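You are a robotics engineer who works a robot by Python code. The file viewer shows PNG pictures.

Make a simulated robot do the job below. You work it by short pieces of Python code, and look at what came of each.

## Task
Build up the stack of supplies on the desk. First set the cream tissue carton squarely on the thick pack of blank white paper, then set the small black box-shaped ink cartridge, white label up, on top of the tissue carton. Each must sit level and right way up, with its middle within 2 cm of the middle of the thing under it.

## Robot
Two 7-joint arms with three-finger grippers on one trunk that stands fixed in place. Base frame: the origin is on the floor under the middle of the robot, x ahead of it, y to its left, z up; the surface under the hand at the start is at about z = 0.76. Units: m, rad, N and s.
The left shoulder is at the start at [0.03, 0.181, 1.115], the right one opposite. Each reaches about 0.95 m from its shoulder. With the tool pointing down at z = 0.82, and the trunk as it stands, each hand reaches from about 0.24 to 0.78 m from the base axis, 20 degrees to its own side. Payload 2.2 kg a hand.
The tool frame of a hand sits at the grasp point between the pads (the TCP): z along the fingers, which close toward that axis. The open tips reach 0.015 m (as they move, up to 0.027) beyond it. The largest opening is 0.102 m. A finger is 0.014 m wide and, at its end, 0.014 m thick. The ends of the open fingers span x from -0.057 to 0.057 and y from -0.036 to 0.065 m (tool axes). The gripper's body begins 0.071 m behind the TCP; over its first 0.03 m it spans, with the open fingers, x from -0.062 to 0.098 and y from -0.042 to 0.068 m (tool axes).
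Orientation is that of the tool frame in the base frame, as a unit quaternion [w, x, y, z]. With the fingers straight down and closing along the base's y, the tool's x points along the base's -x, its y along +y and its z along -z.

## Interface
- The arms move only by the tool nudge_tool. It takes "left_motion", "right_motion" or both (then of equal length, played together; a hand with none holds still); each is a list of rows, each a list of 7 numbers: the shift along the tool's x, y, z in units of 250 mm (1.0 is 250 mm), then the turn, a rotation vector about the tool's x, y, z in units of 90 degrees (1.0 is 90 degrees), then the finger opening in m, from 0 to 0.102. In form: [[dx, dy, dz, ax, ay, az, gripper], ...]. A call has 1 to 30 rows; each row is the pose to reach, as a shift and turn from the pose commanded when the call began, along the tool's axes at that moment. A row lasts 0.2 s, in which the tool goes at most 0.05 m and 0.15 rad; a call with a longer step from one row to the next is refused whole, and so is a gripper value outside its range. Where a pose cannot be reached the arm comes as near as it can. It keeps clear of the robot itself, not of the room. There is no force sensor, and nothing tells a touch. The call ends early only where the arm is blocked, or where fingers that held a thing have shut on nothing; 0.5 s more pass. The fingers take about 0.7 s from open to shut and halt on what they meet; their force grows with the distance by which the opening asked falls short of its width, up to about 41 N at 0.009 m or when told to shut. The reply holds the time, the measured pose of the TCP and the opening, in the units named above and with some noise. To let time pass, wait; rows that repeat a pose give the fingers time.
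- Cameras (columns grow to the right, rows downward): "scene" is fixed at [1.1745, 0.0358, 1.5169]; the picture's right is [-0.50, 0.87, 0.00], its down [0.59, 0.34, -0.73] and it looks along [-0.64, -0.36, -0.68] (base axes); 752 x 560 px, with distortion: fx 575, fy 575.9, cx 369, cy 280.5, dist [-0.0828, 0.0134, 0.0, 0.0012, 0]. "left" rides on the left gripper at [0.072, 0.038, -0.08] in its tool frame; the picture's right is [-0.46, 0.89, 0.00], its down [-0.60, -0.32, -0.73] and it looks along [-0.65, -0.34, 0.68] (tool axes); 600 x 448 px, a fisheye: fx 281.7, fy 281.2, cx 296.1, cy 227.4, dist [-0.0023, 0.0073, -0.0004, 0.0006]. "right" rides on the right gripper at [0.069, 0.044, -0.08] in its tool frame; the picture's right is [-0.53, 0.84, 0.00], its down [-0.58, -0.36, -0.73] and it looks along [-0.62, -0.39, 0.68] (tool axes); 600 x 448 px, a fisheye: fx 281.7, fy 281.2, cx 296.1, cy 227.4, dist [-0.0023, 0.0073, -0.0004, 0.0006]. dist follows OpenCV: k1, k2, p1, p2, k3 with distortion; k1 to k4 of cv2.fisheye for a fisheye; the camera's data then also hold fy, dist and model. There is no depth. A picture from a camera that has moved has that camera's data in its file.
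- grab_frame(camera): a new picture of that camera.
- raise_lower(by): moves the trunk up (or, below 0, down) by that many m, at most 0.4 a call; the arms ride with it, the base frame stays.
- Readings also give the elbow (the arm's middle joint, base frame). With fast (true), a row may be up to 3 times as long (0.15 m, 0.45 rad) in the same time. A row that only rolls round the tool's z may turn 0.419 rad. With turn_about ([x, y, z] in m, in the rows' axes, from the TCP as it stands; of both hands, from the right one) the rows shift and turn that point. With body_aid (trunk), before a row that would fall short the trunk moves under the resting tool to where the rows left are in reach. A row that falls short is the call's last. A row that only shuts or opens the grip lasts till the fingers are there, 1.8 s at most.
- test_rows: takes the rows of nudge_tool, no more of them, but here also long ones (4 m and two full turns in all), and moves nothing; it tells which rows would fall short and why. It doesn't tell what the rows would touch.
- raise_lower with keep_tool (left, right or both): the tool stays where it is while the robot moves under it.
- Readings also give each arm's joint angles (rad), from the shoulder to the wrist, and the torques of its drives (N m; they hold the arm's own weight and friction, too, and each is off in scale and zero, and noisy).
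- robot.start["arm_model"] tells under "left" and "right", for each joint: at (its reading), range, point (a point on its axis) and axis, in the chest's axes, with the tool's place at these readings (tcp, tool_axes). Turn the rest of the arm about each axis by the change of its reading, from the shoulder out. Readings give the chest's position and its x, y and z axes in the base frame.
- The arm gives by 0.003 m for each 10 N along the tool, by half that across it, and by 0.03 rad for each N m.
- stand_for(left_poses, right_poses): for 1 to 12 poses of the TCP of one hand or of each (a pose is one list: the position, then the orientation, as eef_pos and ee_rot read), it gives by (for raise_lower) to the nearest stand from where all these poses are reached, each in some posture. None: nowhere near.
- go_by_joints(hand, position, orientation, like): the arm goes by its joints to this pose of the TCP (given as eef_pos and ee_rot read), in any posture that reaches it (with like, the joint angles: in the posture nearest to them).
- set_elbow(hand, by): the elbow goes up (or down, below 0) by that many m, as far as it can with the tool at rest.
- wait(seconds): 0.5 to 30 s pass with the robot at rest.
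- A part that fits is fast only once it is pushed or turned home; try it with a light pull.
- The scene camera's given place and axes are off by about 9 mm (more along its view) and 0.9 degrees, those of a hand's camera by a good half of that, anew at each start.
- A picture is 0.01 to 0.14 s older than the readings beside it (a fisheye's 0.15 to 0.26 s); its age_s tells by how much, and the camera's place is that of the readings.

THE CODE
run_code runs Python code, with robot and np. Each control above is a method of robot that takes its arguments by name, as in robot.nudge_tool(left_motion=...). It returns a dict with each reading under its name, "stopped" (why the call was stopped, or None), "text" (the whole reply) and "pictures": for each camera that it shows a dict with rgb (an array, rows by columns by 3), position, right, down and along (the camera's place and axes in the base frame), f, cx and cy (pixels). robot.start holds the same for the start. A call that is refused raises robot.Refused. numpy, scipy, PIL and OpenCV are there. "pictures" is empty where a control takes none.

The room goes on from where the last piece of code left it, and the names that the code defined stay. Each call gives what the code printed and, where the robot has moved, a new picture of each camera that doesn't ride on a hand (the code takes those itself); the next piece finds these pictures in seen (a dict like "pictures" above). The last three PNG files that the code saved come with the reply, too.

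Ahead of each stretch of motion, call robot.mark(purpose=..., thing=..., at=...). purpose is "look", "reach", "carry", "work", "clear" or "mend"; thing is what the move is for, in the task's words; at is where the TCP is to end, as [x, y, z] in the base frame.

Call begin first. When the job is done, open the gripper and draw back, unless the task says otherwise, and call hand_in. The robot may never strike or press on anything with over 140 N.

Request:
begin()

```text
The code runs in /workdir/runs/start0.
t: 0.0
left_eef_pos: [0.5299, -0.0835, 1.0787]
left_ee_rot: [-0.002, -0.001, 1.0, 0.0]
left_gripper_width: 0.1001
left_joint angles: [-0.565, 0.628, 0.213, 1.297, -0.314, 1.211, 0.707]
left_joint torques: [-4.41, -20.47, -15.56, -7.75, -0.03, -0.01, 0.2]
left_elbow: [0.2625, 0.1292, 1.3982]
right_eef_pos: [0.4013, -0.5583, 1.0343]
right_ee_rot: [0.0, -0.001, 1.0, 0.001]
right_gripper_width: 0.0997
right_joint angles: [0.684, 0.18, 0.185, 1.531, -0.312, 1.038, -0.553]
right_joint torques: [-2.8, -26.22, -11.57, -6.86, 0.11, 0.1, -0.08]
right_elbow: [0.1342, -0.3787, 1.4103]
trunk travel left (down, up): [-0.199, 0.341]
chest position: [0.0029, -0.0021, 1.1128]
chest axes: [[1.0, 0.0004, -0.0028], [-0.0004, 1.0, 0.002], [0.0028, -0.002, 1.0]]
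at 0 s; pictures: scene
```

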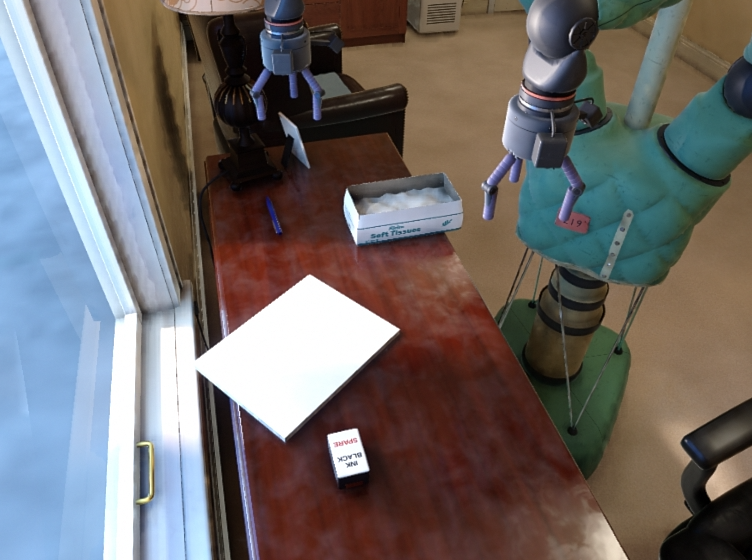

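```python
from PIL import Image
import cv2
print(robot.start.keys())
print(robot.start['arm_model'])
P={}
for c in ['scene','left','right']:
    r=robot.grab_frame(camera=c)
    p=r['pictures'][c]
    P[c]=p
    print(c,{k:v for k,v in p.items() if k!='rgb'})
    im=Image.fromarray(p['rgb'])
    im.resize((im.width*2,im.height*2),Image.LANCZOS).save(c+'.png')
print(r['text'])
```

```text
dict_keys(['stopped', 'text', 't', 'left_eef_pos', 'left_ee_rot', 'left_gripper_width', 'left_joint angles', 'left_joint torques', 'left_elbow', 'right_eef_pos', 'right_ee_rot', 'right_gripper_width', 'right_joint angles', 'right_joint torques', 'right_elbow', 'trunk travel left (down, up)', 'chest position', 'chest axes', 'pictures', 'arm_model'])
{'left': {'at': [-0.56531, 0.62902, 0.21241, 1.29643, -0.31381, 1.21178, 0.70703], 'range': [[-2.25147, 2.25147], [-1.46608, 2.05949], [-0.45379, 1.65806], [0.03491, 2.56563], [-2.86234, 2.86234], [-2.00713, 2.00713], [-3.00197, 3.00197]], 'point': [[0.0273, 0.1257, -0.1562], [0.0269, 0.1835, 0.0011], [0.1194, 0.1803, 0.1638], [0.2583, 0.1306, 0.2851], [0.3543, 0.064, 0.2807], [0.522, -0.0792, 0.1993], [0.5223, -0.0794, 0.1293]], 'axis': [[-0.0026, 0.3448, 0.9387], [0.5365, 0.7927, -0.2896], [0.5365, 0.7927, -0.2896], [0.5365, 0.7927, -0.2896], [-0.7133, 0.6093, 0.3463], [0.6495, 0.7604, 0.0], [-0.0041, 0.0036, 1.0]], 'slides': [False, False, False, False, False, False, False], 'tcp': [0.5229, -0.08, -0.0292], 'tool_axes': [[-1.0, -0.0001, -0.0041], [-0.0001, 1.0, -0.0036], [0.0041, -0.0036, -1.0]]}, 'right': {'at': [0.68399, 0.17959, 0.1857, 1.53153, -0.31311, 1.03812, -0.55292], 'range': [[-2.25147, 2.25147], [-1.46608, 2.05949], [-0.45379, 1.65806], [0.03491, 2.56563], [-2.86234, 2.86234], [-2.00713, 2.00713], [-3.00197, 3.00197]], 'point':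 [[0.0273, -0.1219, -0.1557], [0.0269, -0.179, 0.0018], [0.0523, -0.2617, 0.1678], [0.1313, -0.3775, 0.2975], [0.222, -0.4472, 0.2732], [0.3949, -0.5538, 0.1549], [0.3952, -0.554, 0.0849]], 'axis': [[0.0027, 0.341, -0.9401], [0.6312, 0.7286, 0.2661], [0.6312, 0.7286, 0.2661], [0.6312, 0.7286, 0.2661], [0.7357, -0.4535, -0.5031], [0.5248, 0.8513, -0.0001], [0.0046, -0.003, -1.0]], 'slides': [False, False, False, False, False, False, False], 'tcp': [0.3959, -0.5545, -0.0736], 'tool_axes': [[-1.0, -0.0005, -0.0046], [-0.0005, 1.0, -0.003], [0.0046, -0.003, -1.0]]}}
scene {'position': array([1.1745, 0.0358, 1.5169]), 'right': array([-0.4952,  0.8688,  0.    ]), 'down': array([ 0.592 ,  0.3375, -0.7319]), 'along': array([-0.6358, -0.3625, -0.6814]), 'f': 575.0, 'cx': 369.0, 'cy': 280.5, 'fy': 575.9, 'dist': array([-0.0828,  0.0134,  0.    ,  0.0012,  0.    ]), 'model': 'radial', 'age_s': 0.11}
left {'position': array([ 0.4576, -0.0466,  1.1578]), 'right': array([ 0.4637,  0.886 , -0.0018]), 'down': array([ 0.6055, -0.3154,  0.7307]), 'along': array([ 0.6468, -0.3399, -0.6827]), 'f': 281.7, 'cx': 296.1, 'cy': 227.4, 'fy': 281.2, 'dist': array([-0.0023,  0.0073, -0.0004,  0.0006]), 'model': 'fisheye', 'age_s': 0.22}
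right {'position': array([ 0.3318, -0.5159,  1.1136]), 'right': array([ 0.5331,  0.8461, -0.001 ]), 'down': array([ 0.5785, -0.3636,  0.7301]), 'along': array([ 0.6173, -0.3898, -0.6833]), 'f': 281.7, 'cx': 296.1, 'cy': 227.4, 'fy': 281.2, 'dist': array([-0.0023,  0.0073, -0.0004,  0.0006]), 'model': 'fisheye', 'age_s': 0.19}
taken
at 0 s; pictures: scene.png, left.png, right.png
```

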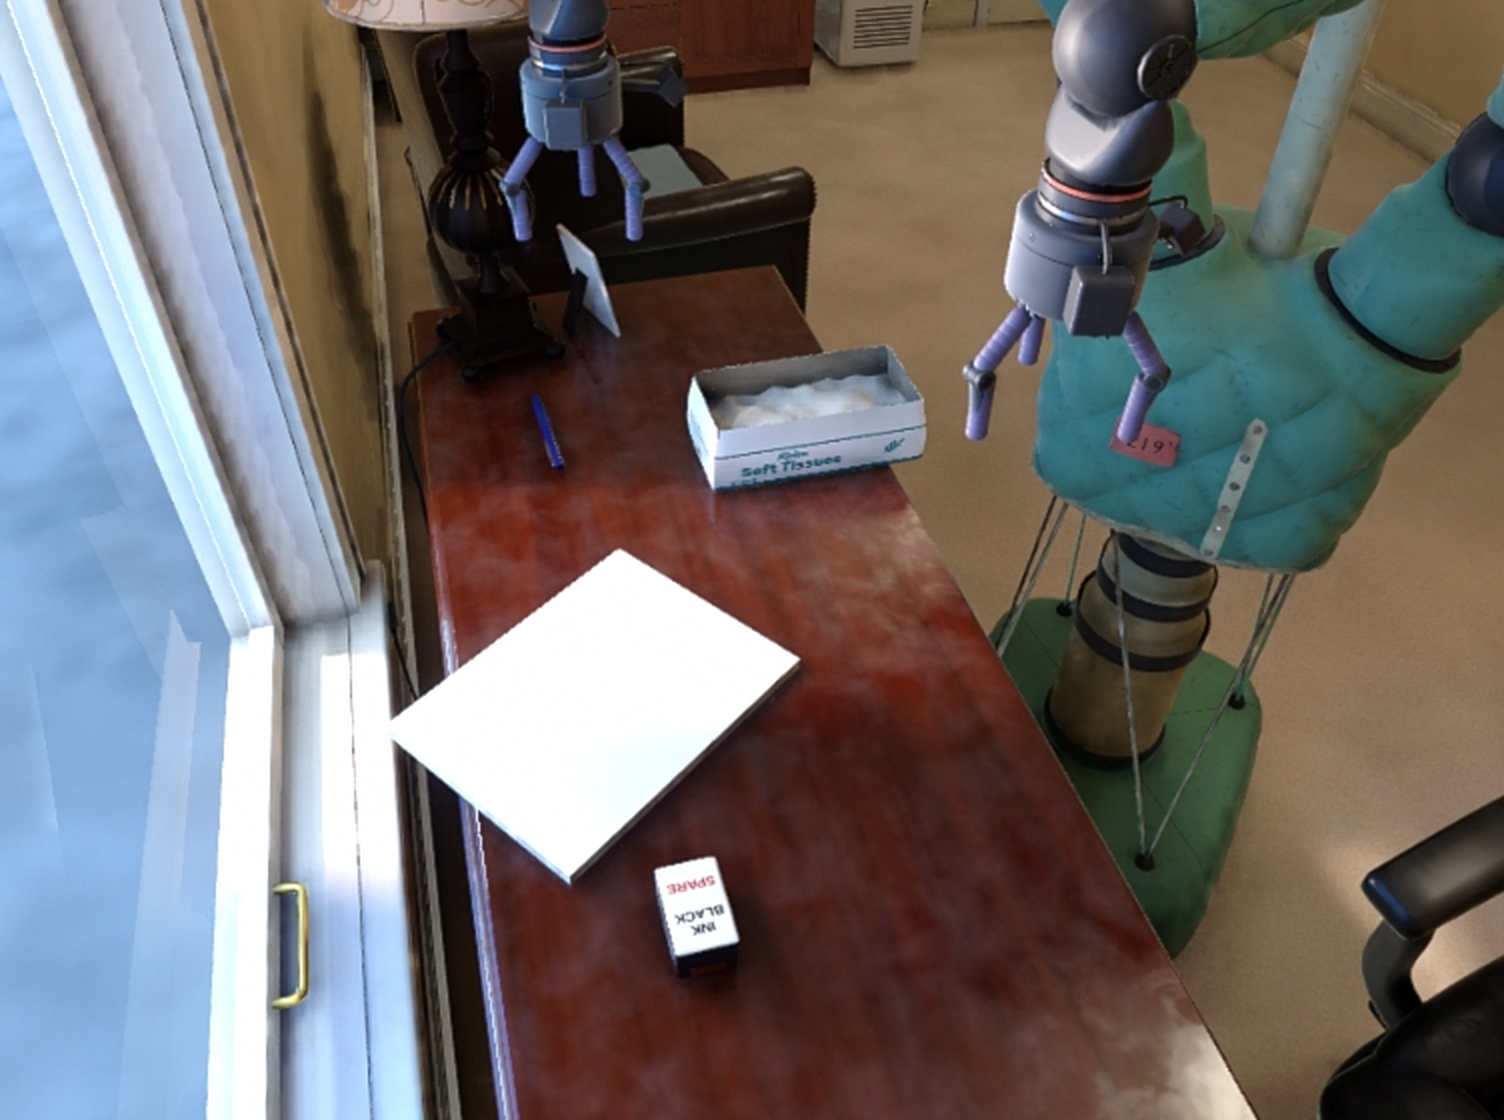

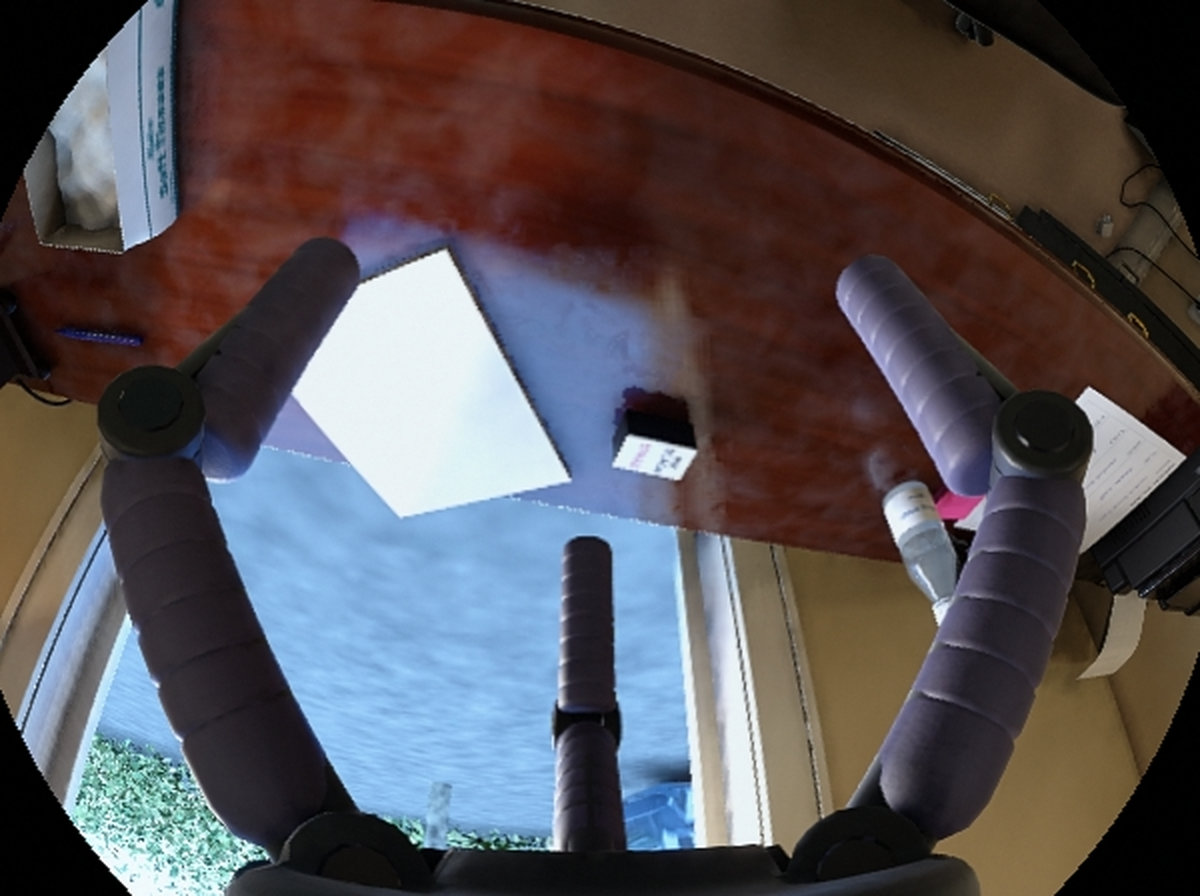

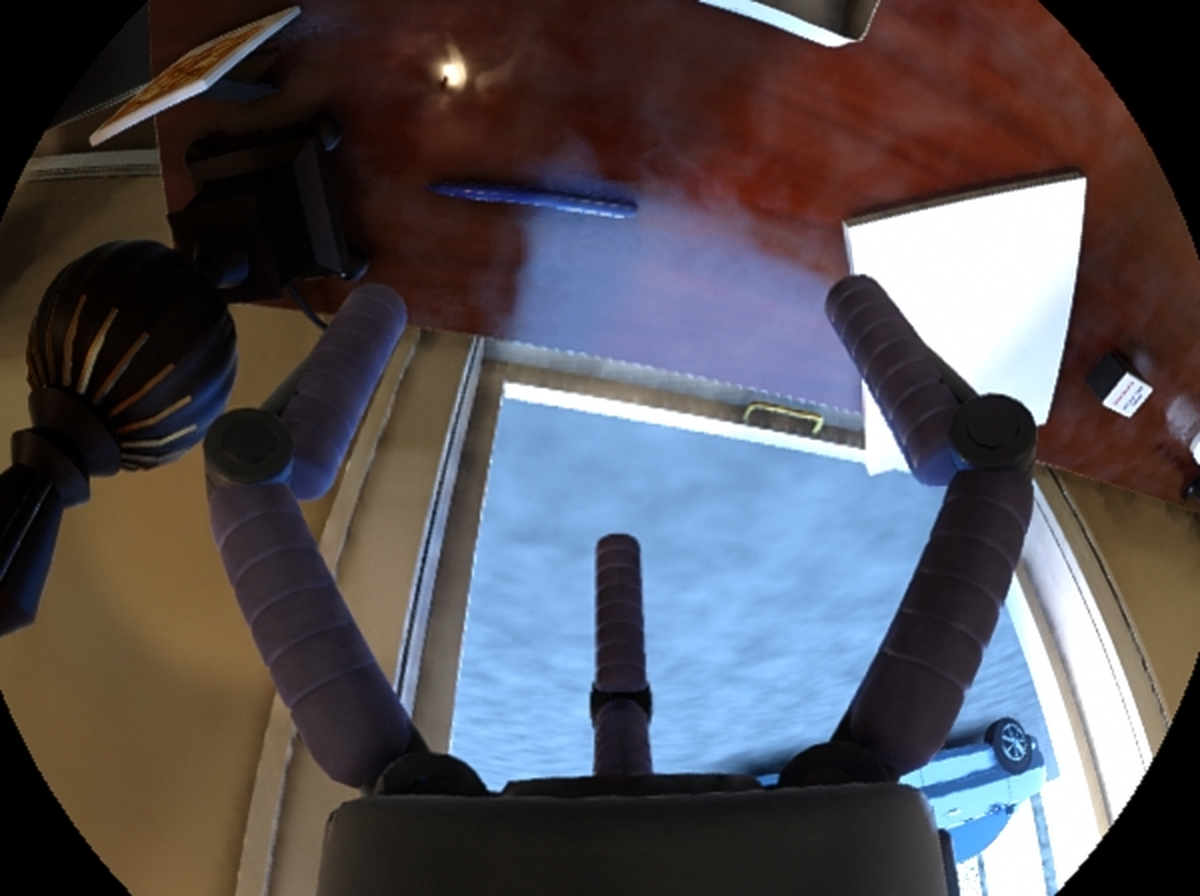

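```python
from scipy.spatial.transform import Rotation as Rot
def Rcam(p):
    M=np.array([p['right'],p['down'],p['along']],float)
    U,S,Vt=np.linalg.svd(M); return U@Vt
def Kof(p): return np.array([[p['f'],0,p['cx']],[0,p['fy'],p['cy']],[0,0,1.]])
def proj(p,X):
    X=np.atleast_2d(np.array(X,float))
    Xc=(X-p['position'])@Rcam(p).T
    if p['model']=='fisheye':
        r=np.hypot(Xc[:,0],Xc[:,1]); th=np.arctan2(r,Xc[:,2]); k=p['dist']
        td=th*(1+k[0]*th**2+k[1]*th**4+k[2]*th**6+k[3]*th**8)
        return np.c_[p['f']*td*Xc[:,0]/np.maximum(r,1e-12)+p['cx'],p['fy']*td*Xc[:,1]/np.maximum(r,1e-12)+p['cy']]
    uv,_=cv2.projectPoints(Xc.reshape(-1,1,3),np.zeros(3),np.zeros(3),Kof(p),np.array(p['dist'],float))
    return uv.reshape(-1,2)
def ray(p,uv):
    uv=np.array(uv,float)
    if p['model']=='fisheye':
        x=(uv[0]-p['cx'])/p['f']; y=(uv[1]-p['cy'])/p['fy']; td=np.hypot(x,y); k=p['dist']; th=td
        for i in range(30): th=td/(1+k[0]*th**2+k[1]*th**4+k[2]*th**6+k[3]*th**8)
        d=np.array([np.sin(th)*x/td,np.sin(th)*y/td,np.cos(th)])
    else:
        n=cv2.undistortPoints(uv.reshape(1,1,2),Kof(p),np.array(p['dist'],float)).ravel()
        d=np.array([n[0],n[1],1.]); d/=np.linalg.norm(d)
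    return Rcam(p).T@d
def onz(p,uv,z):
    d=ray(p,uv); return p['position']+d*(z-p['position'][2])/d[2]
def tri(obs):
    A=np.zeros((3,3)); b=np.zeros(3)
    for p,uv in obs:
        d=ray(p,uv); M=np.eye(3)-np.outer(d,d); A+=M; b+=M@p['position']
    X=np.linalg.solve(A,b)
    return X,[np.round(proj(p,X)[0]-uv,1) for p,uv in obs]
def crop(p,x0,y0,x1,y1,s,name,gamma=1.0,grid=10,pts=None):
    a=p['rgb'][y0:y1,x0:x1]
    a=(255*(a/255.)**gamma).astype(np.uint8)
    a=cv2.resize(a,None,fx=s,fy=s,interpolation=cv2.INTER_CUBIC).copy()
    if grid:
        for x in range((x0//grid+1)*grid,x1,grid):
            X=int((x-x0+.5)*s); cv2.line(a,(X,0),(X,8),(255,255,0),1); cv2.putText(a,str(x),(X-12,20),0,.38,(255,255,0),1)
            for y in range((y0//grid+1)*grid,y1,grid):
                cv2.circle(a,(X,int((y-y0+.5)*s)),1,(0,255,0),-1)
        for y in range((y0//grid+1)*grid,y1,grid):
            Y=int((y-y0+.5)*s); cv2.line(a,(0,Y),(8,Y),(255,255,0),1); cv2.putText(a,str(y),(10,Y+4),0,.38,(255,255,0),1)
    if pts is not None:
        for u,v in pts:
            cv2.circle(a,(int((u-x0+.5)*s),int((v-y0+.5)*s)),2,(255,0,255),-1)
    Image.fromarray(a).save(name)
np.set_printoptions(precision=4,suppress=True)
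crop(P['scene'],330,160,480,260,9,'a.png')
crop(P['left'],0,0,130,140,8,'b.png',0.8)
crop(P['scene'],305,415,390,500,11,'c.png',0.6)
```

```text
at 0 s; pictures: a.png, b.png, c.png
```

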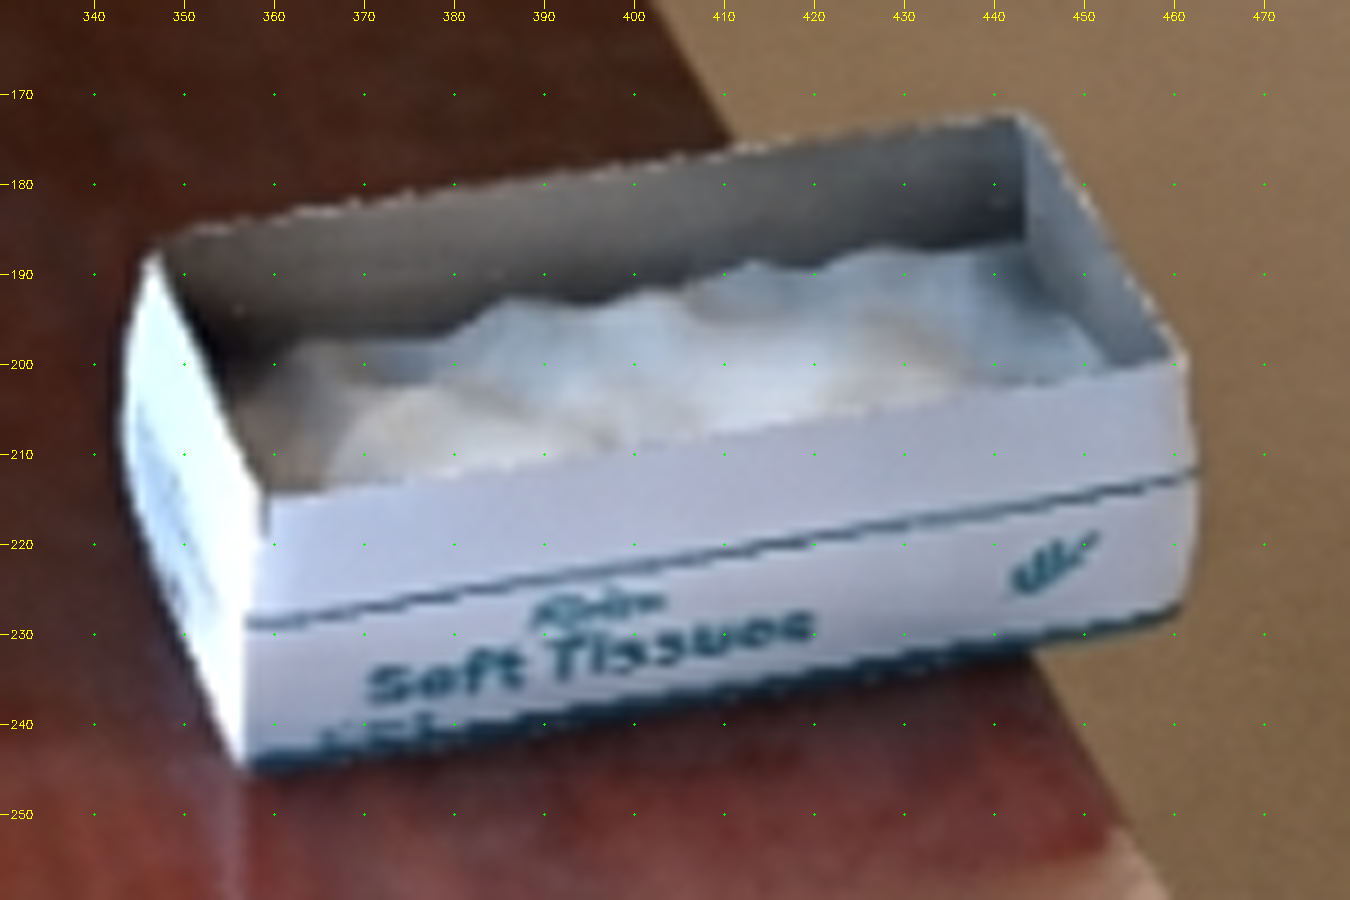

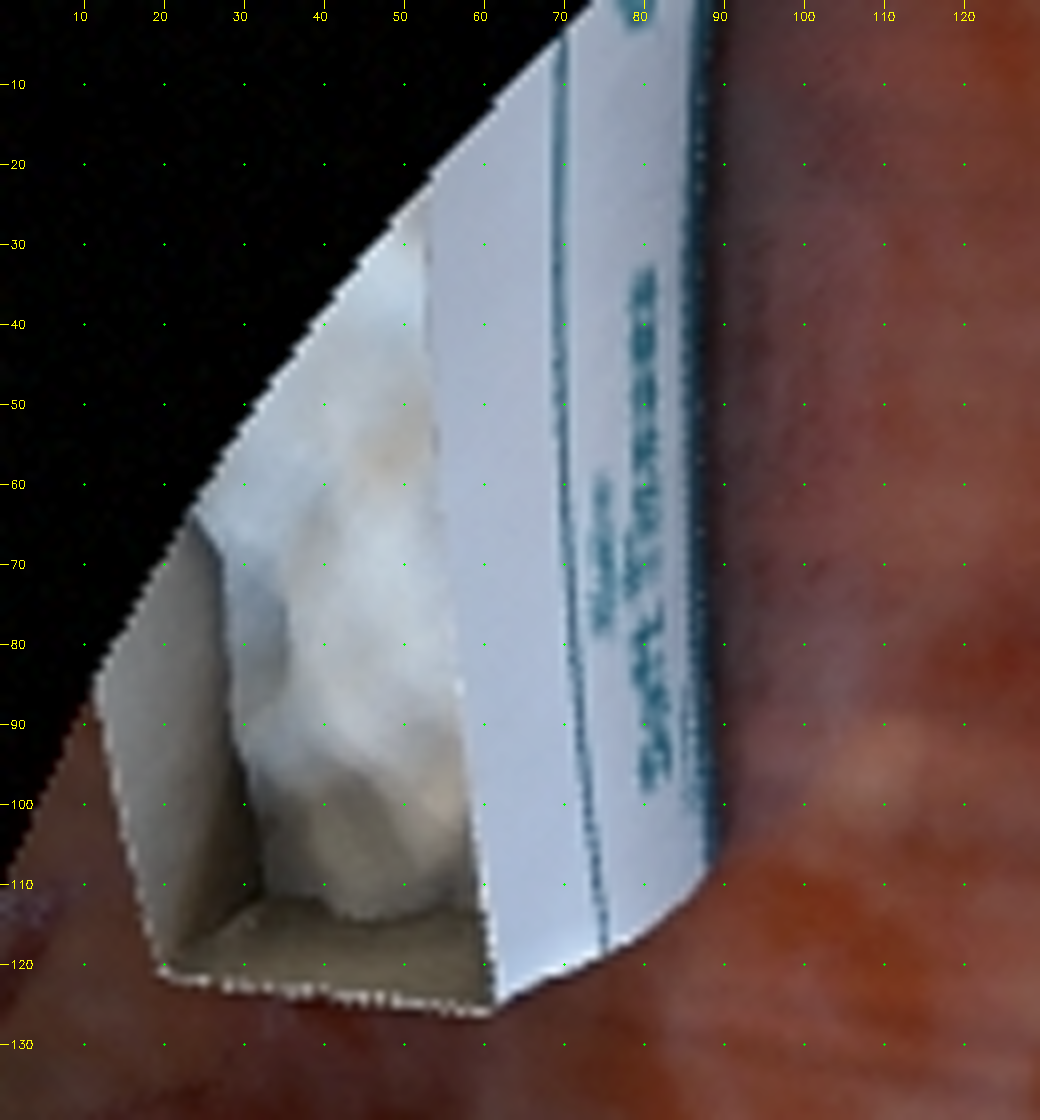

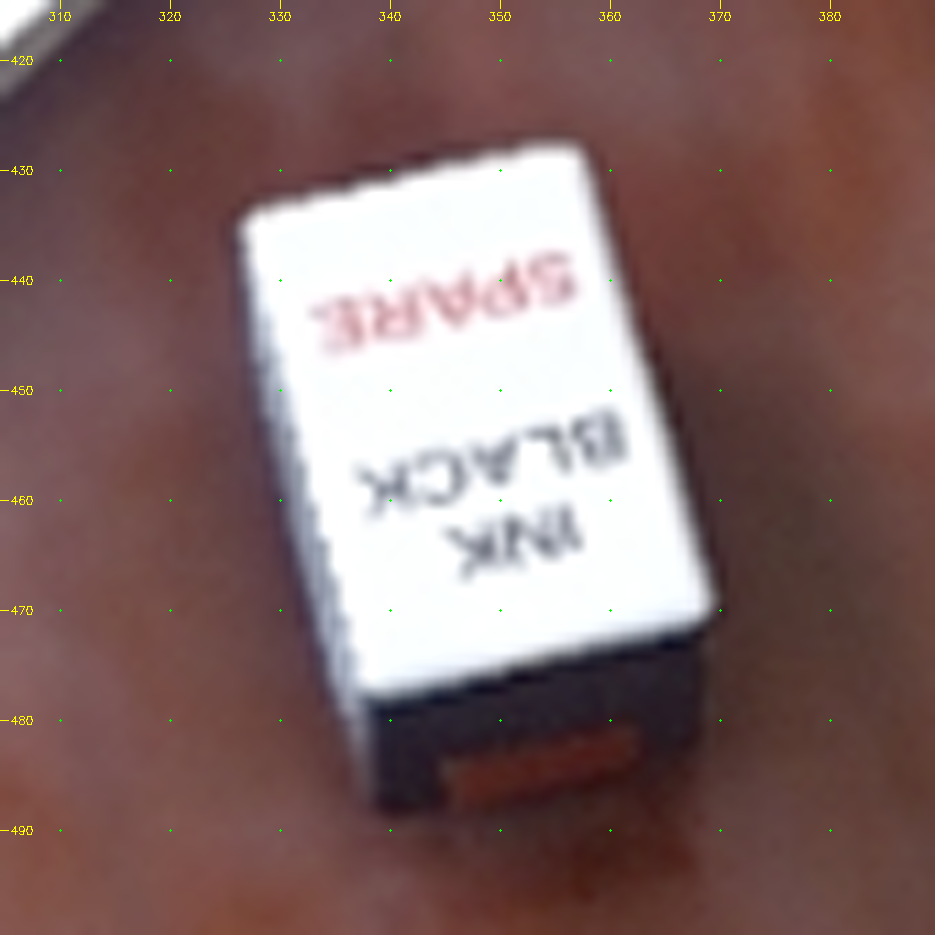

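```python
crop(P['scene'],185,265,410,450,6,'a.png')
crop(P['left'],135,110,360,270,6,'b.png',0.8)
crop(P['right'],340,0,600,250,5,'c.png',0.8)
```

```text
at 0 s; pictures: a.png, b.png, c.png
```

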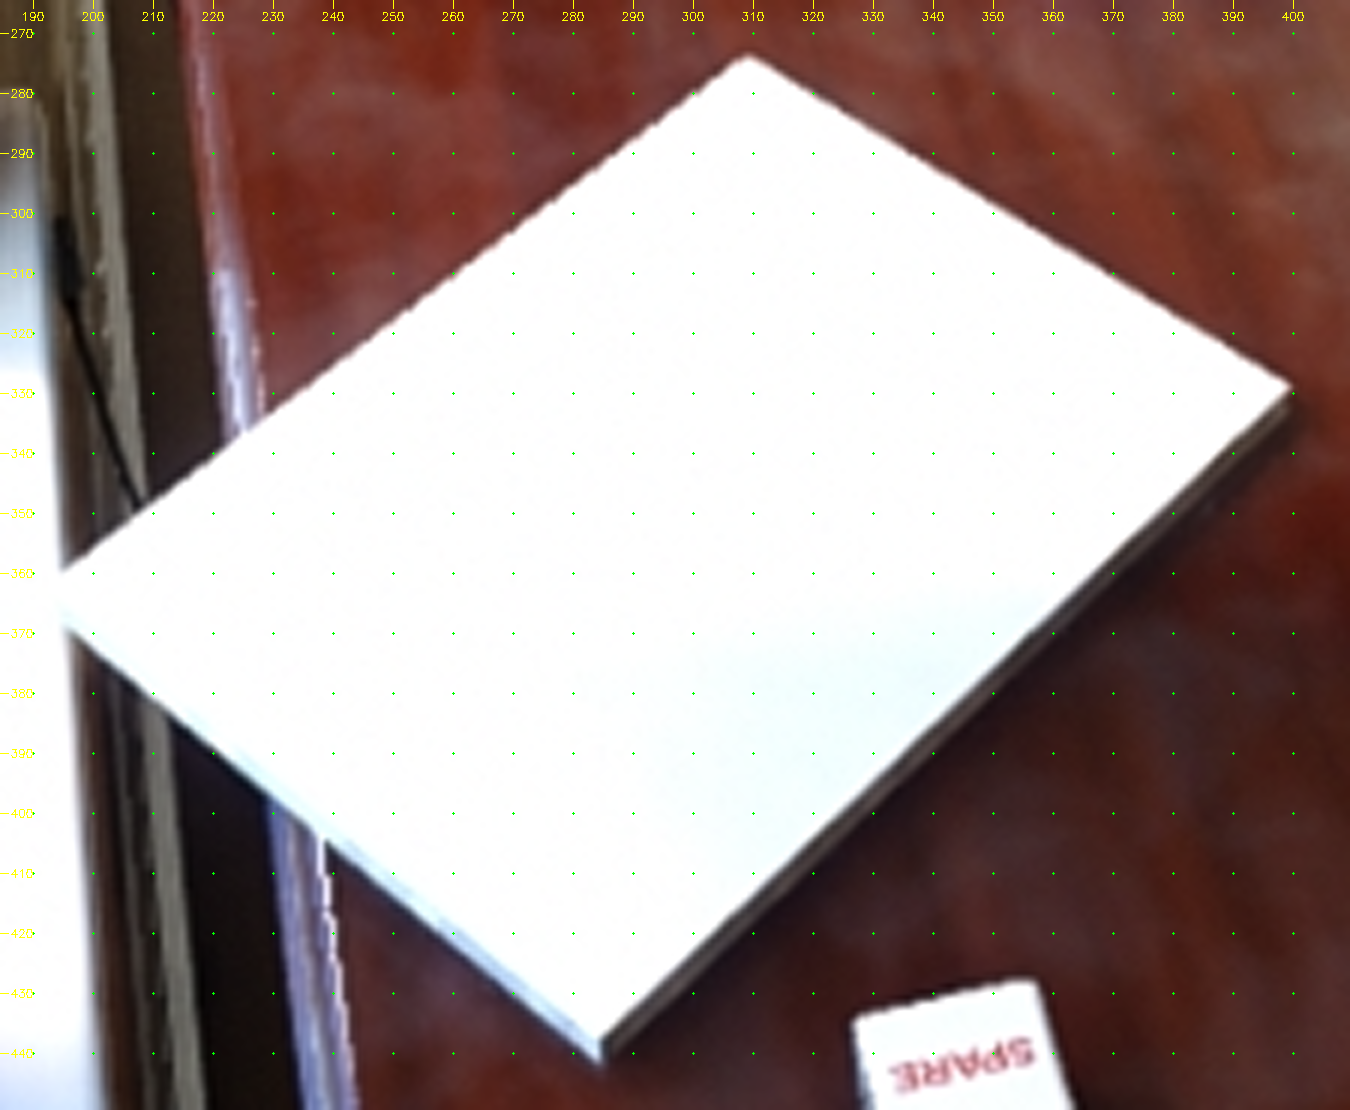

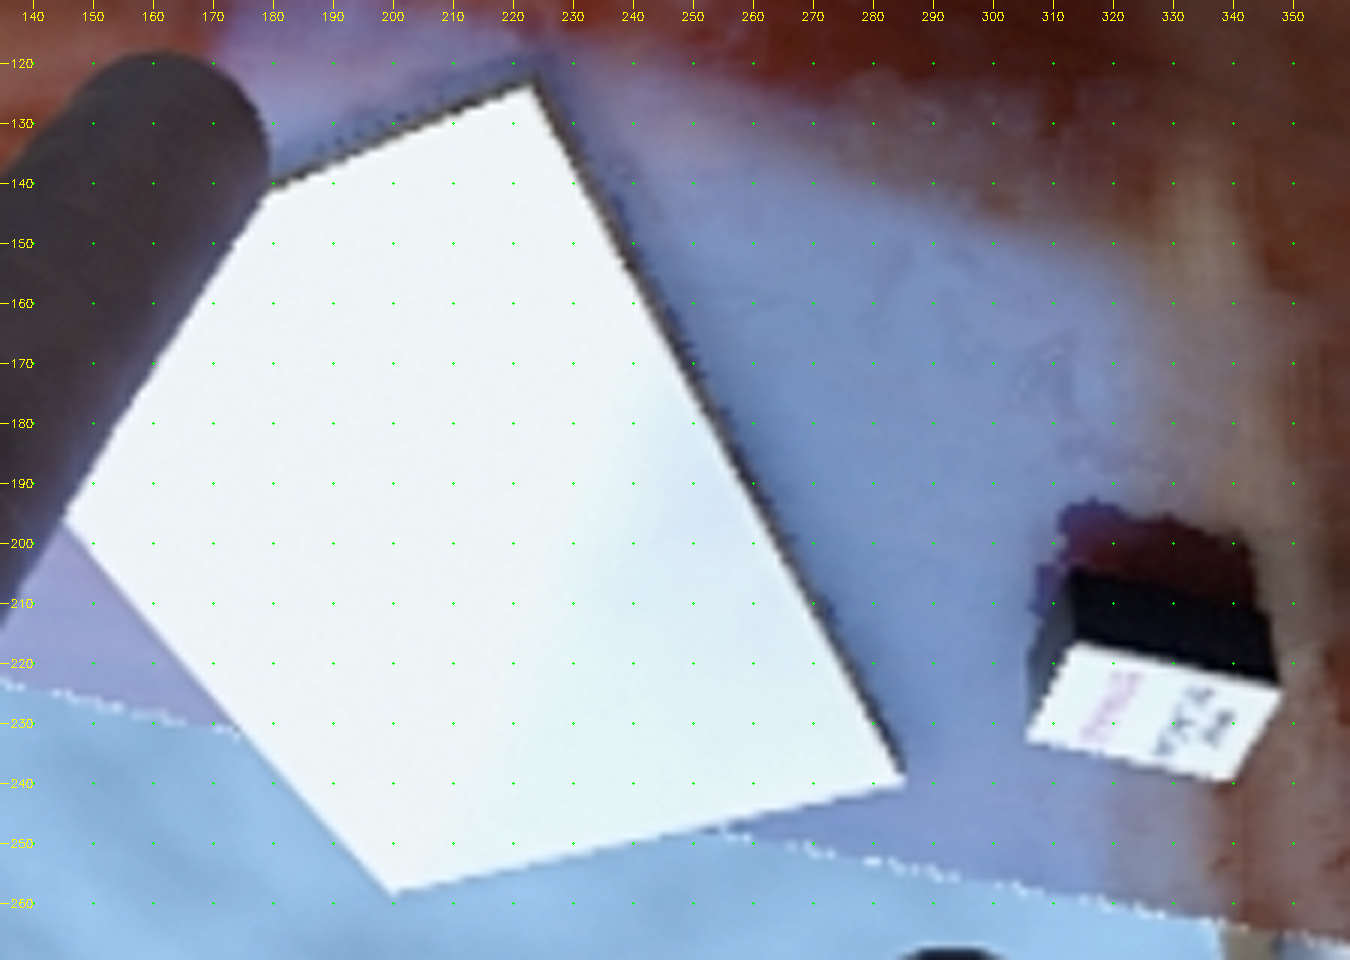

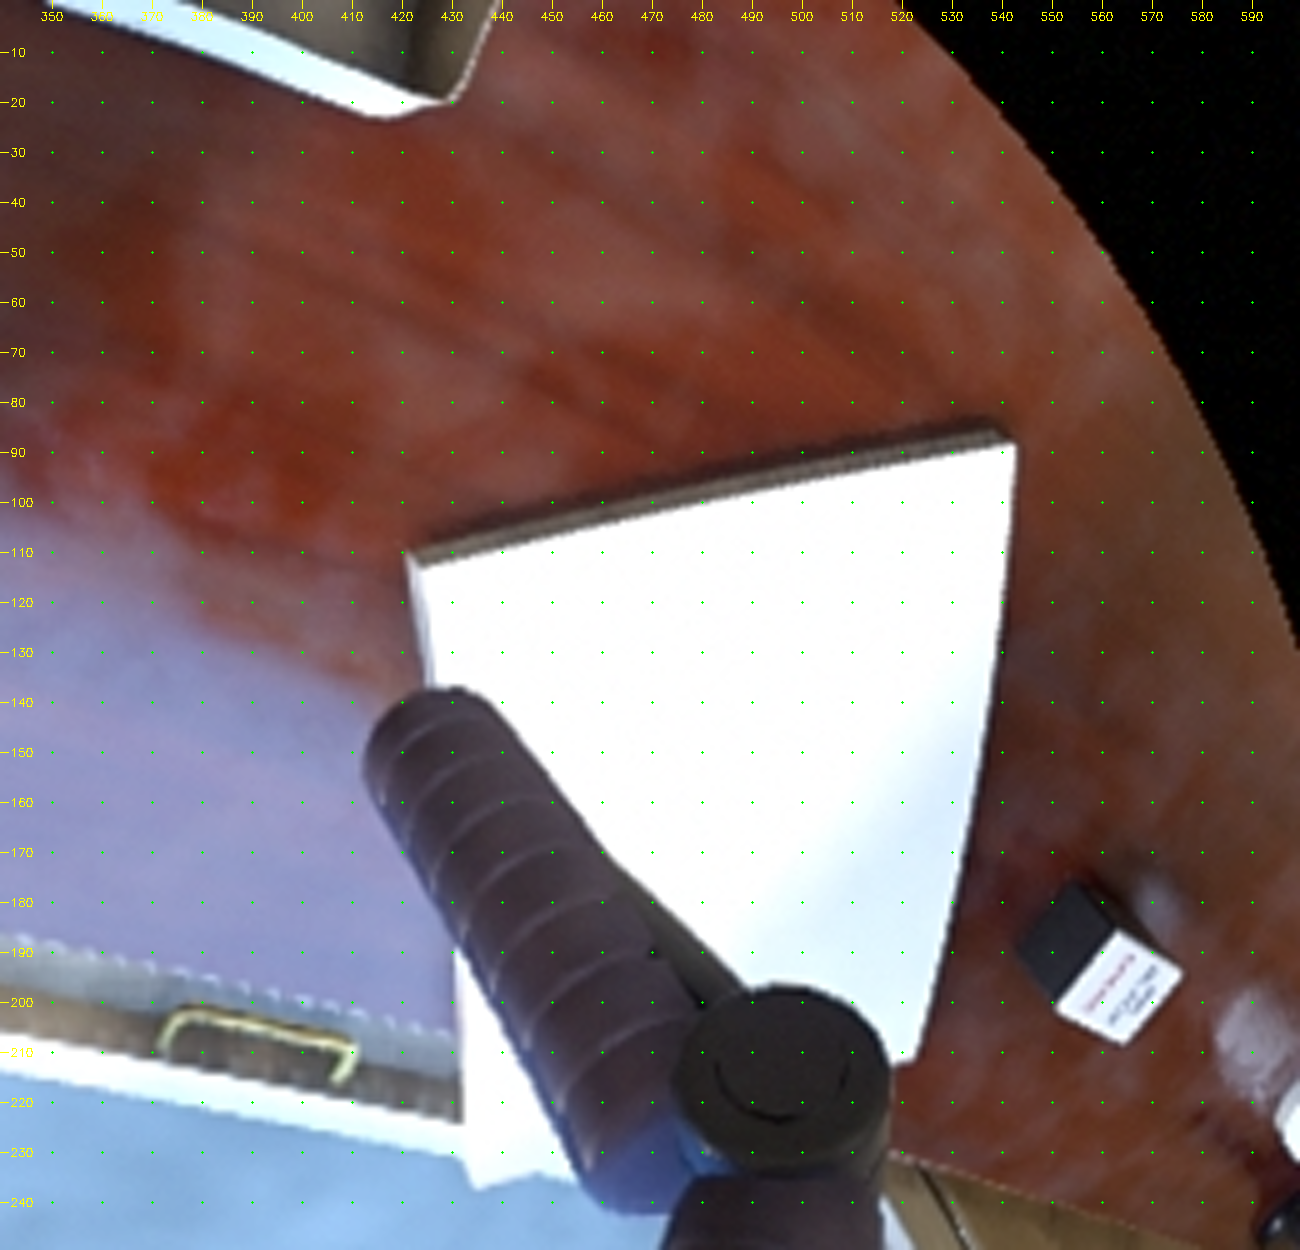

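```python
from scipy.optimize import least_squares
obs={
'A':{'scene':(309.2,273.3),'right':(423.5,113.3)},
'B':{'scene':(400,328.8),'left':(223,123.5),'right':(542.7,88.3)},
'C':{'scene':(284.3,438),'left':(285.5,240),'right':(522.5,211.3)},
'D':{'left':(199.7,258.5),'right':(434.5,237.3)},
'c1':{'scene':(326.3,433.8),'left':(305.5,232.7),'right':(550.7,201.5)},
'c2':{'scene':(357.5,427.3),'left':(313.5,216.5),'right':(562.7,185.2)},
'c3':{'scene':(369.7,471),'left':(348.3,224.3),'right':(576,194.2)},
'c4':{'scene':(337.5,478.5),'left':(339.5,239.8),'right':(564.5,208.7)},
'r1':{'scene':(358.7,214.5),'left':(61.3,126),'right':(429.5,20)},
'r2':{'scene':(346.5,187.5),'left':(19.5,121)},
'l1':{'scene':(357,229.3),'left':(75.2,118.5)},
'b1':{'scene':(356.5,245.5),'left':(89,107.5)},
}
for k,o in obs.items():
    print(k,*tri([(P[c],np.array(uv)) for c,uv in o.items()]))
def corr(p,d):
    q=dict(p); R=Rcam(p); q['position']=p['position']+R.T@d[:3]
    R2=Rot.from_rotvec(d[3:]).as_matrix()@R
    q['right'],q['down'],q['along']=R2
    return q
names=list(obs); cams=['scene','left','right']
X0=np.array([tri([(P[c],np.array(uv)) for c,uv in obs[k].items()])[0] for k in names])
sig={'scene':np.r_[.005,.005,.008,[.009]*3],'left':np.r_[.003,.003,.004,[.006]*3],'right':np.r_[.003,.003,.004,[.006]*3]}
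def res(x):
    D={c:x[6*i:6*i+6] for i,c in enumerate(cams)}; X=dict(zip(names,x[18:].reshape(-1,3)))
    Q={c:corr(P[c],D[c]) for c in cams}
    r=[D[c]/sig[c] for c in cams]
    for k in names:
        for c,uv in obs[k].items(): r.append((proj(Q[c],X[k])[0]-uv)/0.6)
    for g in (['A','B','C','D'],['c1','c2','c3','c4'],['r1','r2']):
        z=np.array([X[k][2] for k in g]); r.append((z-z.mean())/0.0007)
    return np.concatenate(r)
s=least_squares(res,np.r_[np.zeros(18),X0.ravel()])
print(s.cost); DC={c:s.x[6*i:6*i+6] for i,c in enumerate(cams)}; print(DC)
XX=dict(zip(names,s.x[18:].reshape(-1,3)))
for k in names: print(k,XX[k])
Q={c:corr(P[c],DC[c]) for c in cams}
for a,b in ['AB','BC','CD','DA',('c1','c2'),('c2','c3'),('c3','c4'),('c4','c1'),('r1','r2')]:
    d=XX[b]-XX[a]; print(a,b,np.linalg.norm(d),np.degrees(np.arctan2(d[1],d[0])))
zr=XX['r1'][2]
for uv in [(358.7,214.5),(346.5,187.5),(443,172),(461,199.3)]: print(onz(Q['scene'],uv,zr))
for uv in [(356.5,245.5),(460.5,228)]: print(onz(Q['scene'],uv,0.76))
```

```text
A [ 0.5327 -0.4524  0.7905] [array([3.3, 0.3]), array([-2.6,  3.7])]
B [ 0.5693 -0.2385  0.7794] [array([4.8, 3.5]), array([-4.9,  5.6]), array([-0.6, -1.8])]
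C [ 0.8437 -0.2843  0.7792] [array([6.2, 5.1]), array([-4.1,  2.7]), array([-0.4,  0.6])]
D [ 0.8102 -0.4905  0.7749] [array([-0. , -0.2]), array([0. , 0.2])]
c1 [ 0.8183 -0.2259  0.8031] [array([6.7, 4.8]), array([-4.7,  3. ]), array([-0.5,  0.4])]
c2 [ 0.7867 -0.1947  0.8016] [array([5.8, 4.6]), array([-5.1,  3. ]), array([0.1, 0.1])]
c3 [ 0.8366 -0.1456  0.8016] [array([6.6, 4.3]), array([-4.8,  3.4]), array([-0. , -0.5])]
c4 [ 0.8684 -0.1761  0.8031] [array([7.2, 4.8]), array([-4.7,  3. ]), array([-0.2,  0.1])]
r1 [ 0.4001 -0.4202  0.8468] [array([3.8, 3.1]), array([-2.5,  5.7]), array([-3.6, -2.1])]
r2 [ 0.3177 -0.5054  0.8335] [array([0.7, 2.7]), array([-2.8,  1.6])]
l1 [ 0.3988 -0.4299  0.804 ] [array([1.8, 3.8]), array([-4.2,  2.6])]
b1 [ 0.3995 -0.4303  0.762 ] [array([2.2, 3.9]), array([-4.3,  2.7])]
11.039919599258784
{'scene': array([ 0.005 ,  0.0046, -0.0022,  0.0085, -0.0093,  0.01  ]), 'left': array([-0.0015,  0.0018,  0.0058,  0.0017, -0.0013, -0.0061]), 'right': array([-0.0008, -0.0005, -0.0059,  0.0001, -0.0006,  0.003 ])}
A [ 0.5346 -0.442   0.7766]
B [ 0.5712 -0.2297  0.7762]
C [ 0.8456 -0.2765  0.7764]
D [ 0.809  -0.4879  0.7764]
c1 [ 0.8204 -0.2184  0.8004]
c2 [ 0.7887 -0.1866  0.8   ]
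c3 [ 0.8389 -0.1378  0.8   ]
c4 [ 0.8707 -0.1688  0.8005]
r1 [ 0.4012 -0.4122  0.8398]
r2 [ 0.3311 -0.4822  0.8395]
l1 [ 0.4075 -0.4119  0.8081]
b1 [ 0.4082 -0.4126  0.7664]
A B 0.2154877076055193 80.2096603571236
B C 0.2783289167944336 -9.690118139532203
C D 0.2145552715521433 -99.81033524139622
D A 0.27825725759493175 170.50184246442373
c1 c2 0.044973700354664366 134.94569874239153
c2 c3 0.07007032953395127 44.14176212766834
c3 c4 0.044338534513885204 -44.32706076478038
c4 c1 0.0706270271693455 -135.3331854008406
r1 r2 0.0990719383830235 -135.04403867216615
[ 0.4004 -0.4124  0.8398]
[ 0.3337 -0.4808  0.8398]
[ 0.1771 -0.3335  0.8398]
[ 0.2505 -0.2606  0.8398]
[ 0.4012 -0.4169  0.76  ]
[ 0.2388 -0.2562  0.76  ]
at 0 s; pictures: none, as the robot has not moved
```

```python
for uv in [(387,133),(410,175),(444,232),(500,331),(627,559)]: print('edge',onz(Q['scene'],uv,0.765))
print('lamp',onz(Q['scene'],(250,180),0.765))
R0=Rot.from_quat([0,1,0,0])
def ori(yaw,lean=0,leandir=0):
    # yaw (deg) from default; fingers lean by 'lean' deg toward base direction leandir
    a=np.radians(leandir); ax=np.array([np.sin(a),-np.cos(a),0])
    return Rot.from_rotvec(ax*np.radians(lean))*Rot.from_euler('z',yaw,degrees=True)*R0
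def wq(R): q=R.as_quat(); return [float(q[3]),float(q[0]),float(q[1]),float(q[2])]
def fq(q): return Rot.from_quat([q[1],q[2],q[3],q[0]])
def pose(p,R): return [float(v) for v in p]+wq(R)
print(ori(-45,8,45).as_matrix())
r=robot.grab_frame(camera='right'); print(r.keys())
def sf(L):
    r=robot.stand_for(right_poses=L); return r['text']
g=pose([0.325,-0.336,0.84],ori(-45,8,45)); pl=pose([0.70,-0.31,0.85],ori(-10,8,80))
print(sf([g,pl,pose([0.70,-0.31,0.90],ori(-10,8,80))]))
for yaw in (44.5,-135.5,-15.5,-75.5):
  for lean in (0,10,20):
    print(yaw,lean,sf([pose([0.83,-0.178,0.795],ori(yaw,lean,0)),pose([0.82,-0.19,0.87],ori(yaw,lean,0))]))
```

```text
edge [-0.0288 -0.5786  0.765 ]
edge [ 0.119 -0.437  0.765]
edge [ 0.2753 -0.2788  0.765 ]
edge [ 0.4781 -0.0799  0.765 ]
edge [0.768  0.2051 0.765 ]
lamp [ 0.3283 -0.7489  0.765 ]
[[-0.7071  0.7002  0.0984]
 [ 0.7071  0.7002  0.0984]
 [ 0.      0.1392 -0.9903]]
dict_keys(['stopped', 'text', 'taken', 'pictures'])
by: 0.0
44.5 0 by: None
44.5 10 by: None
44.5 20 by: None
-135.5 0 by: None
-135.5 10 by: None
-135.5 20 by: None
-15.5 0 by: None
-15.5 10 by: None
-15.5 20 by: None
-75.5 0 by: None
-75.5 10 by: None
-75.5 20 by: None
at 0 s; pictures: scene
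```

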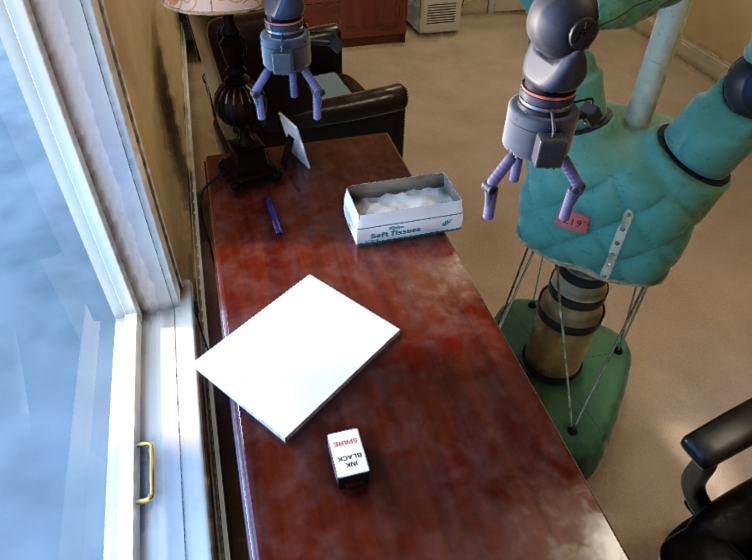

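```python
AM=robot.start['arm_model']
def fk(hand,q,chest=None,axes=None):
    m=AM[hand]; pts=[np.array(p) for p in m['point']]; ax=[np.array(a)/np.linalg.norm(a) for a in m['axis']]
    R=np.eye(3); t=np.zeros(3); J=[]
    for i in range(7):
        J.append(R@pts[i]+t)
        Ri=Rot.from_rotvec(ax[i]*(q[i]-m['at'][i])).as_matrix(); ti=pts[i]-Ri@pts[i]
        t=R@ti+t; R=R@Ri
    c=np.array(robot.start['chest position'] if chest is None else chest); A=np.array(robot.start['chest axes'] if axes is None else axes).T
    return c+A@(R@np.array(m['tcp'])+t), A@R@np.array(m['tool_axes']).T, np.array([c+A@j for j in J])
print(fk('right',robot.start['right_joint angles']))
def ik(hand,p,R,q0,dz=0,w=1e-3):
    m=AM[hand]; lo,hi=np.array(m['range']).T
    ch=np.array(robot.start['chest position'])+[0,0,dz]
    def f(q):
        pp,RR,_=fk(hand,q,ch)
        return np.r_[pp-p,0.3*Rot.from_matrix(RR@R.as_matrix().T).as_rotvec(),w*(q-q0)]
    s=least_squares(f,np.clip(q0,lo+.031,hi-.031),bounds=(lo+.03,hi-.03))
    return s.x,np.linalg.norm(s.fun[:6])
q0=np.array(robot.start['right_joint angles'])
for dz in (0,-0.1,-0.19):
    for lean in (0,10,20,25,30,35,40):
        q,e=ik('right',np.array([0.83,-0.178,0.79]),ori(44.5,lean,0),q0,dz)
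        print(dz,lean,q,round(e,4))
for lean in (25,30,35,40,45):
  for ld in (0,-45.5,44.5):
    print(lean,ld,[sf([pose([0.83,-0.178,0.795],ori(yaw,lean,ld))]) for yaw in (44.5,-135.5)], robot.stand_for(left_poses=[pose([0.83,-0.178,0.795],ori(44.5,lean,ld))])['text'])
```

```text
(array([ 0.3992, -0.5564,  1.0372]), array([[-1.    , -0.0002,  0.003 ],
       [-0.0002,  1.    , -0.0008],
       [-0.003 , -0.0008, -1.    ]]), array([[ 0.0298, -0.1237,  0.9568],
       [ 0.0299, -0.1811,  1.1142],
       [ 0.0558, -0.2642,  1.2799],
       [ 0.1352, -0.3802,  1.4092],
       [ 0.2259, -0.4498,  1.3846],
       [ 0.3985, -0.5562,  1.2657],
       [ 0.3987, -0.5563,  1.1957]]))
0 0 [ 0.0399  1.69   -0.2006  0.3105 -0.3647  1.2155 -0.7324] 0.0641
0 10 [ 0.0433  1.6996 -0.2005  0.3106 -0.3715  1.0932 -0.7296] 0.0333
0 20 [ 0.0485  1.7118 -0.1988  0.3129 -0.3806  0.9595 -0.7244] 0.0037
0 25 [ 0.0531  1.4664 -0.017   0.5692 -0.4626  0.7014 -0.6151] 0.0
0 30 [ 0.059   1.3458  0.0878  0.6906 -0.5658  0.5215 -0.5058] 0.0
0 35 [ 0.066   1.2516  0.2088  0.735  -0.7162  0.3785 -0.3572] 0.0
0 40 [ 0.0735  1.3979 -0.1947  1.113   1.9002 -0.2307 -2.972 ] 0.0025
-0.1 0 [-0.0046  1.5686 -0.2006  0.3105 -0.3564  1.3523 -0.7342] 0.0592
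-0.1 10 [-0.0028  1.5739 -0.2005  0.3107 -0.3619  1.2359 -0.7325] 0.0278
-0.1 20 [ 0.0007  1.4449 -0.1101  0.4613 -0.3898  1.0111 -0.6865] 0.0001
-0.1 25 [ 0.0044  1.2593  0.0176  0.672  -0.453   0.7838 -0.6015] 0.0
-0.1 30 [ 0.0091  1.1535  0.1021  0.7876 -0.5331  0.6133 -0.5154] 0.0
-0.1 35 [ 0.0148  1.0678  0.1944  0.8534 -0.6496  0.4673 -0.3992] 0.0
-0.1 40 [ 0.0215  0.9747  0.3458  0.8439 -0.8163  0.3487 -0.2381] 0.0
-0.19 0 [-0.0445  1.4599 -0.2006  0.3105 -0.3545  1.4588 -0.7347] 0.0636
-0.19 10 [-0.0439  1.4618 -0.2006  0.3107 -0.3595  1.3464 -0.7336] 0.0319
-0.19 20 [-0.042   1.4514 -0.1907  0.3295 -0.3666  1.2173 -0.7272] 0.0006
-0.19 25 [-0.0394  1.1757 -0.0199  0.6551 -0.4217  0.9265 -0.6288] 0.0
-0.19 30 [-0.0359  1.0573  0.0625  0.7941 -0.4821  0.7464 -0.5579] 0.0
-0.19 35 [-0.0313  0.9692  0.1361  0.8884 -0.5663  0.5907 -0.4706] 0.0
-0.19 40 [-0.0257  0.8898  0.2271  0.9414 -0.6907  0.4538 -0.348 ] 0.0
25 0 ['by: None', 'by: None'] by: None
25 -45.5 ['by: None', 'by: None'] by: None
25 44.5 ['by: None', 'by: None'] by: None
30 0 ['by: -0.1', 'by: -0.1'] by: None
30 -45.5 ['by: None', 'by: None'] by: None
30 44.5 ['by: None', 'by: None'] by: None
35 0 ['by: -0.1', 'by: -0.1'] by: None
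35 -45.5 ['by: None', 'by: None'] by: None
35 44.5 ['by: None', 'by: None'] by: None
40 0 ['by: -0.1', 'by: -0.1'] by: None
40 -45.5 ['by: None', 'by: None'] by: None
40 44.5 ['by: None', 'by: None'] by: None
45 0 ['by: -0.1', 'by: -0.1'] by: None
45 -45.5 ['by: None', 'by: None'] by: None
45 44.5 ['by: None', 'by: None'] by: None
at 0 s; pictures: scene
```

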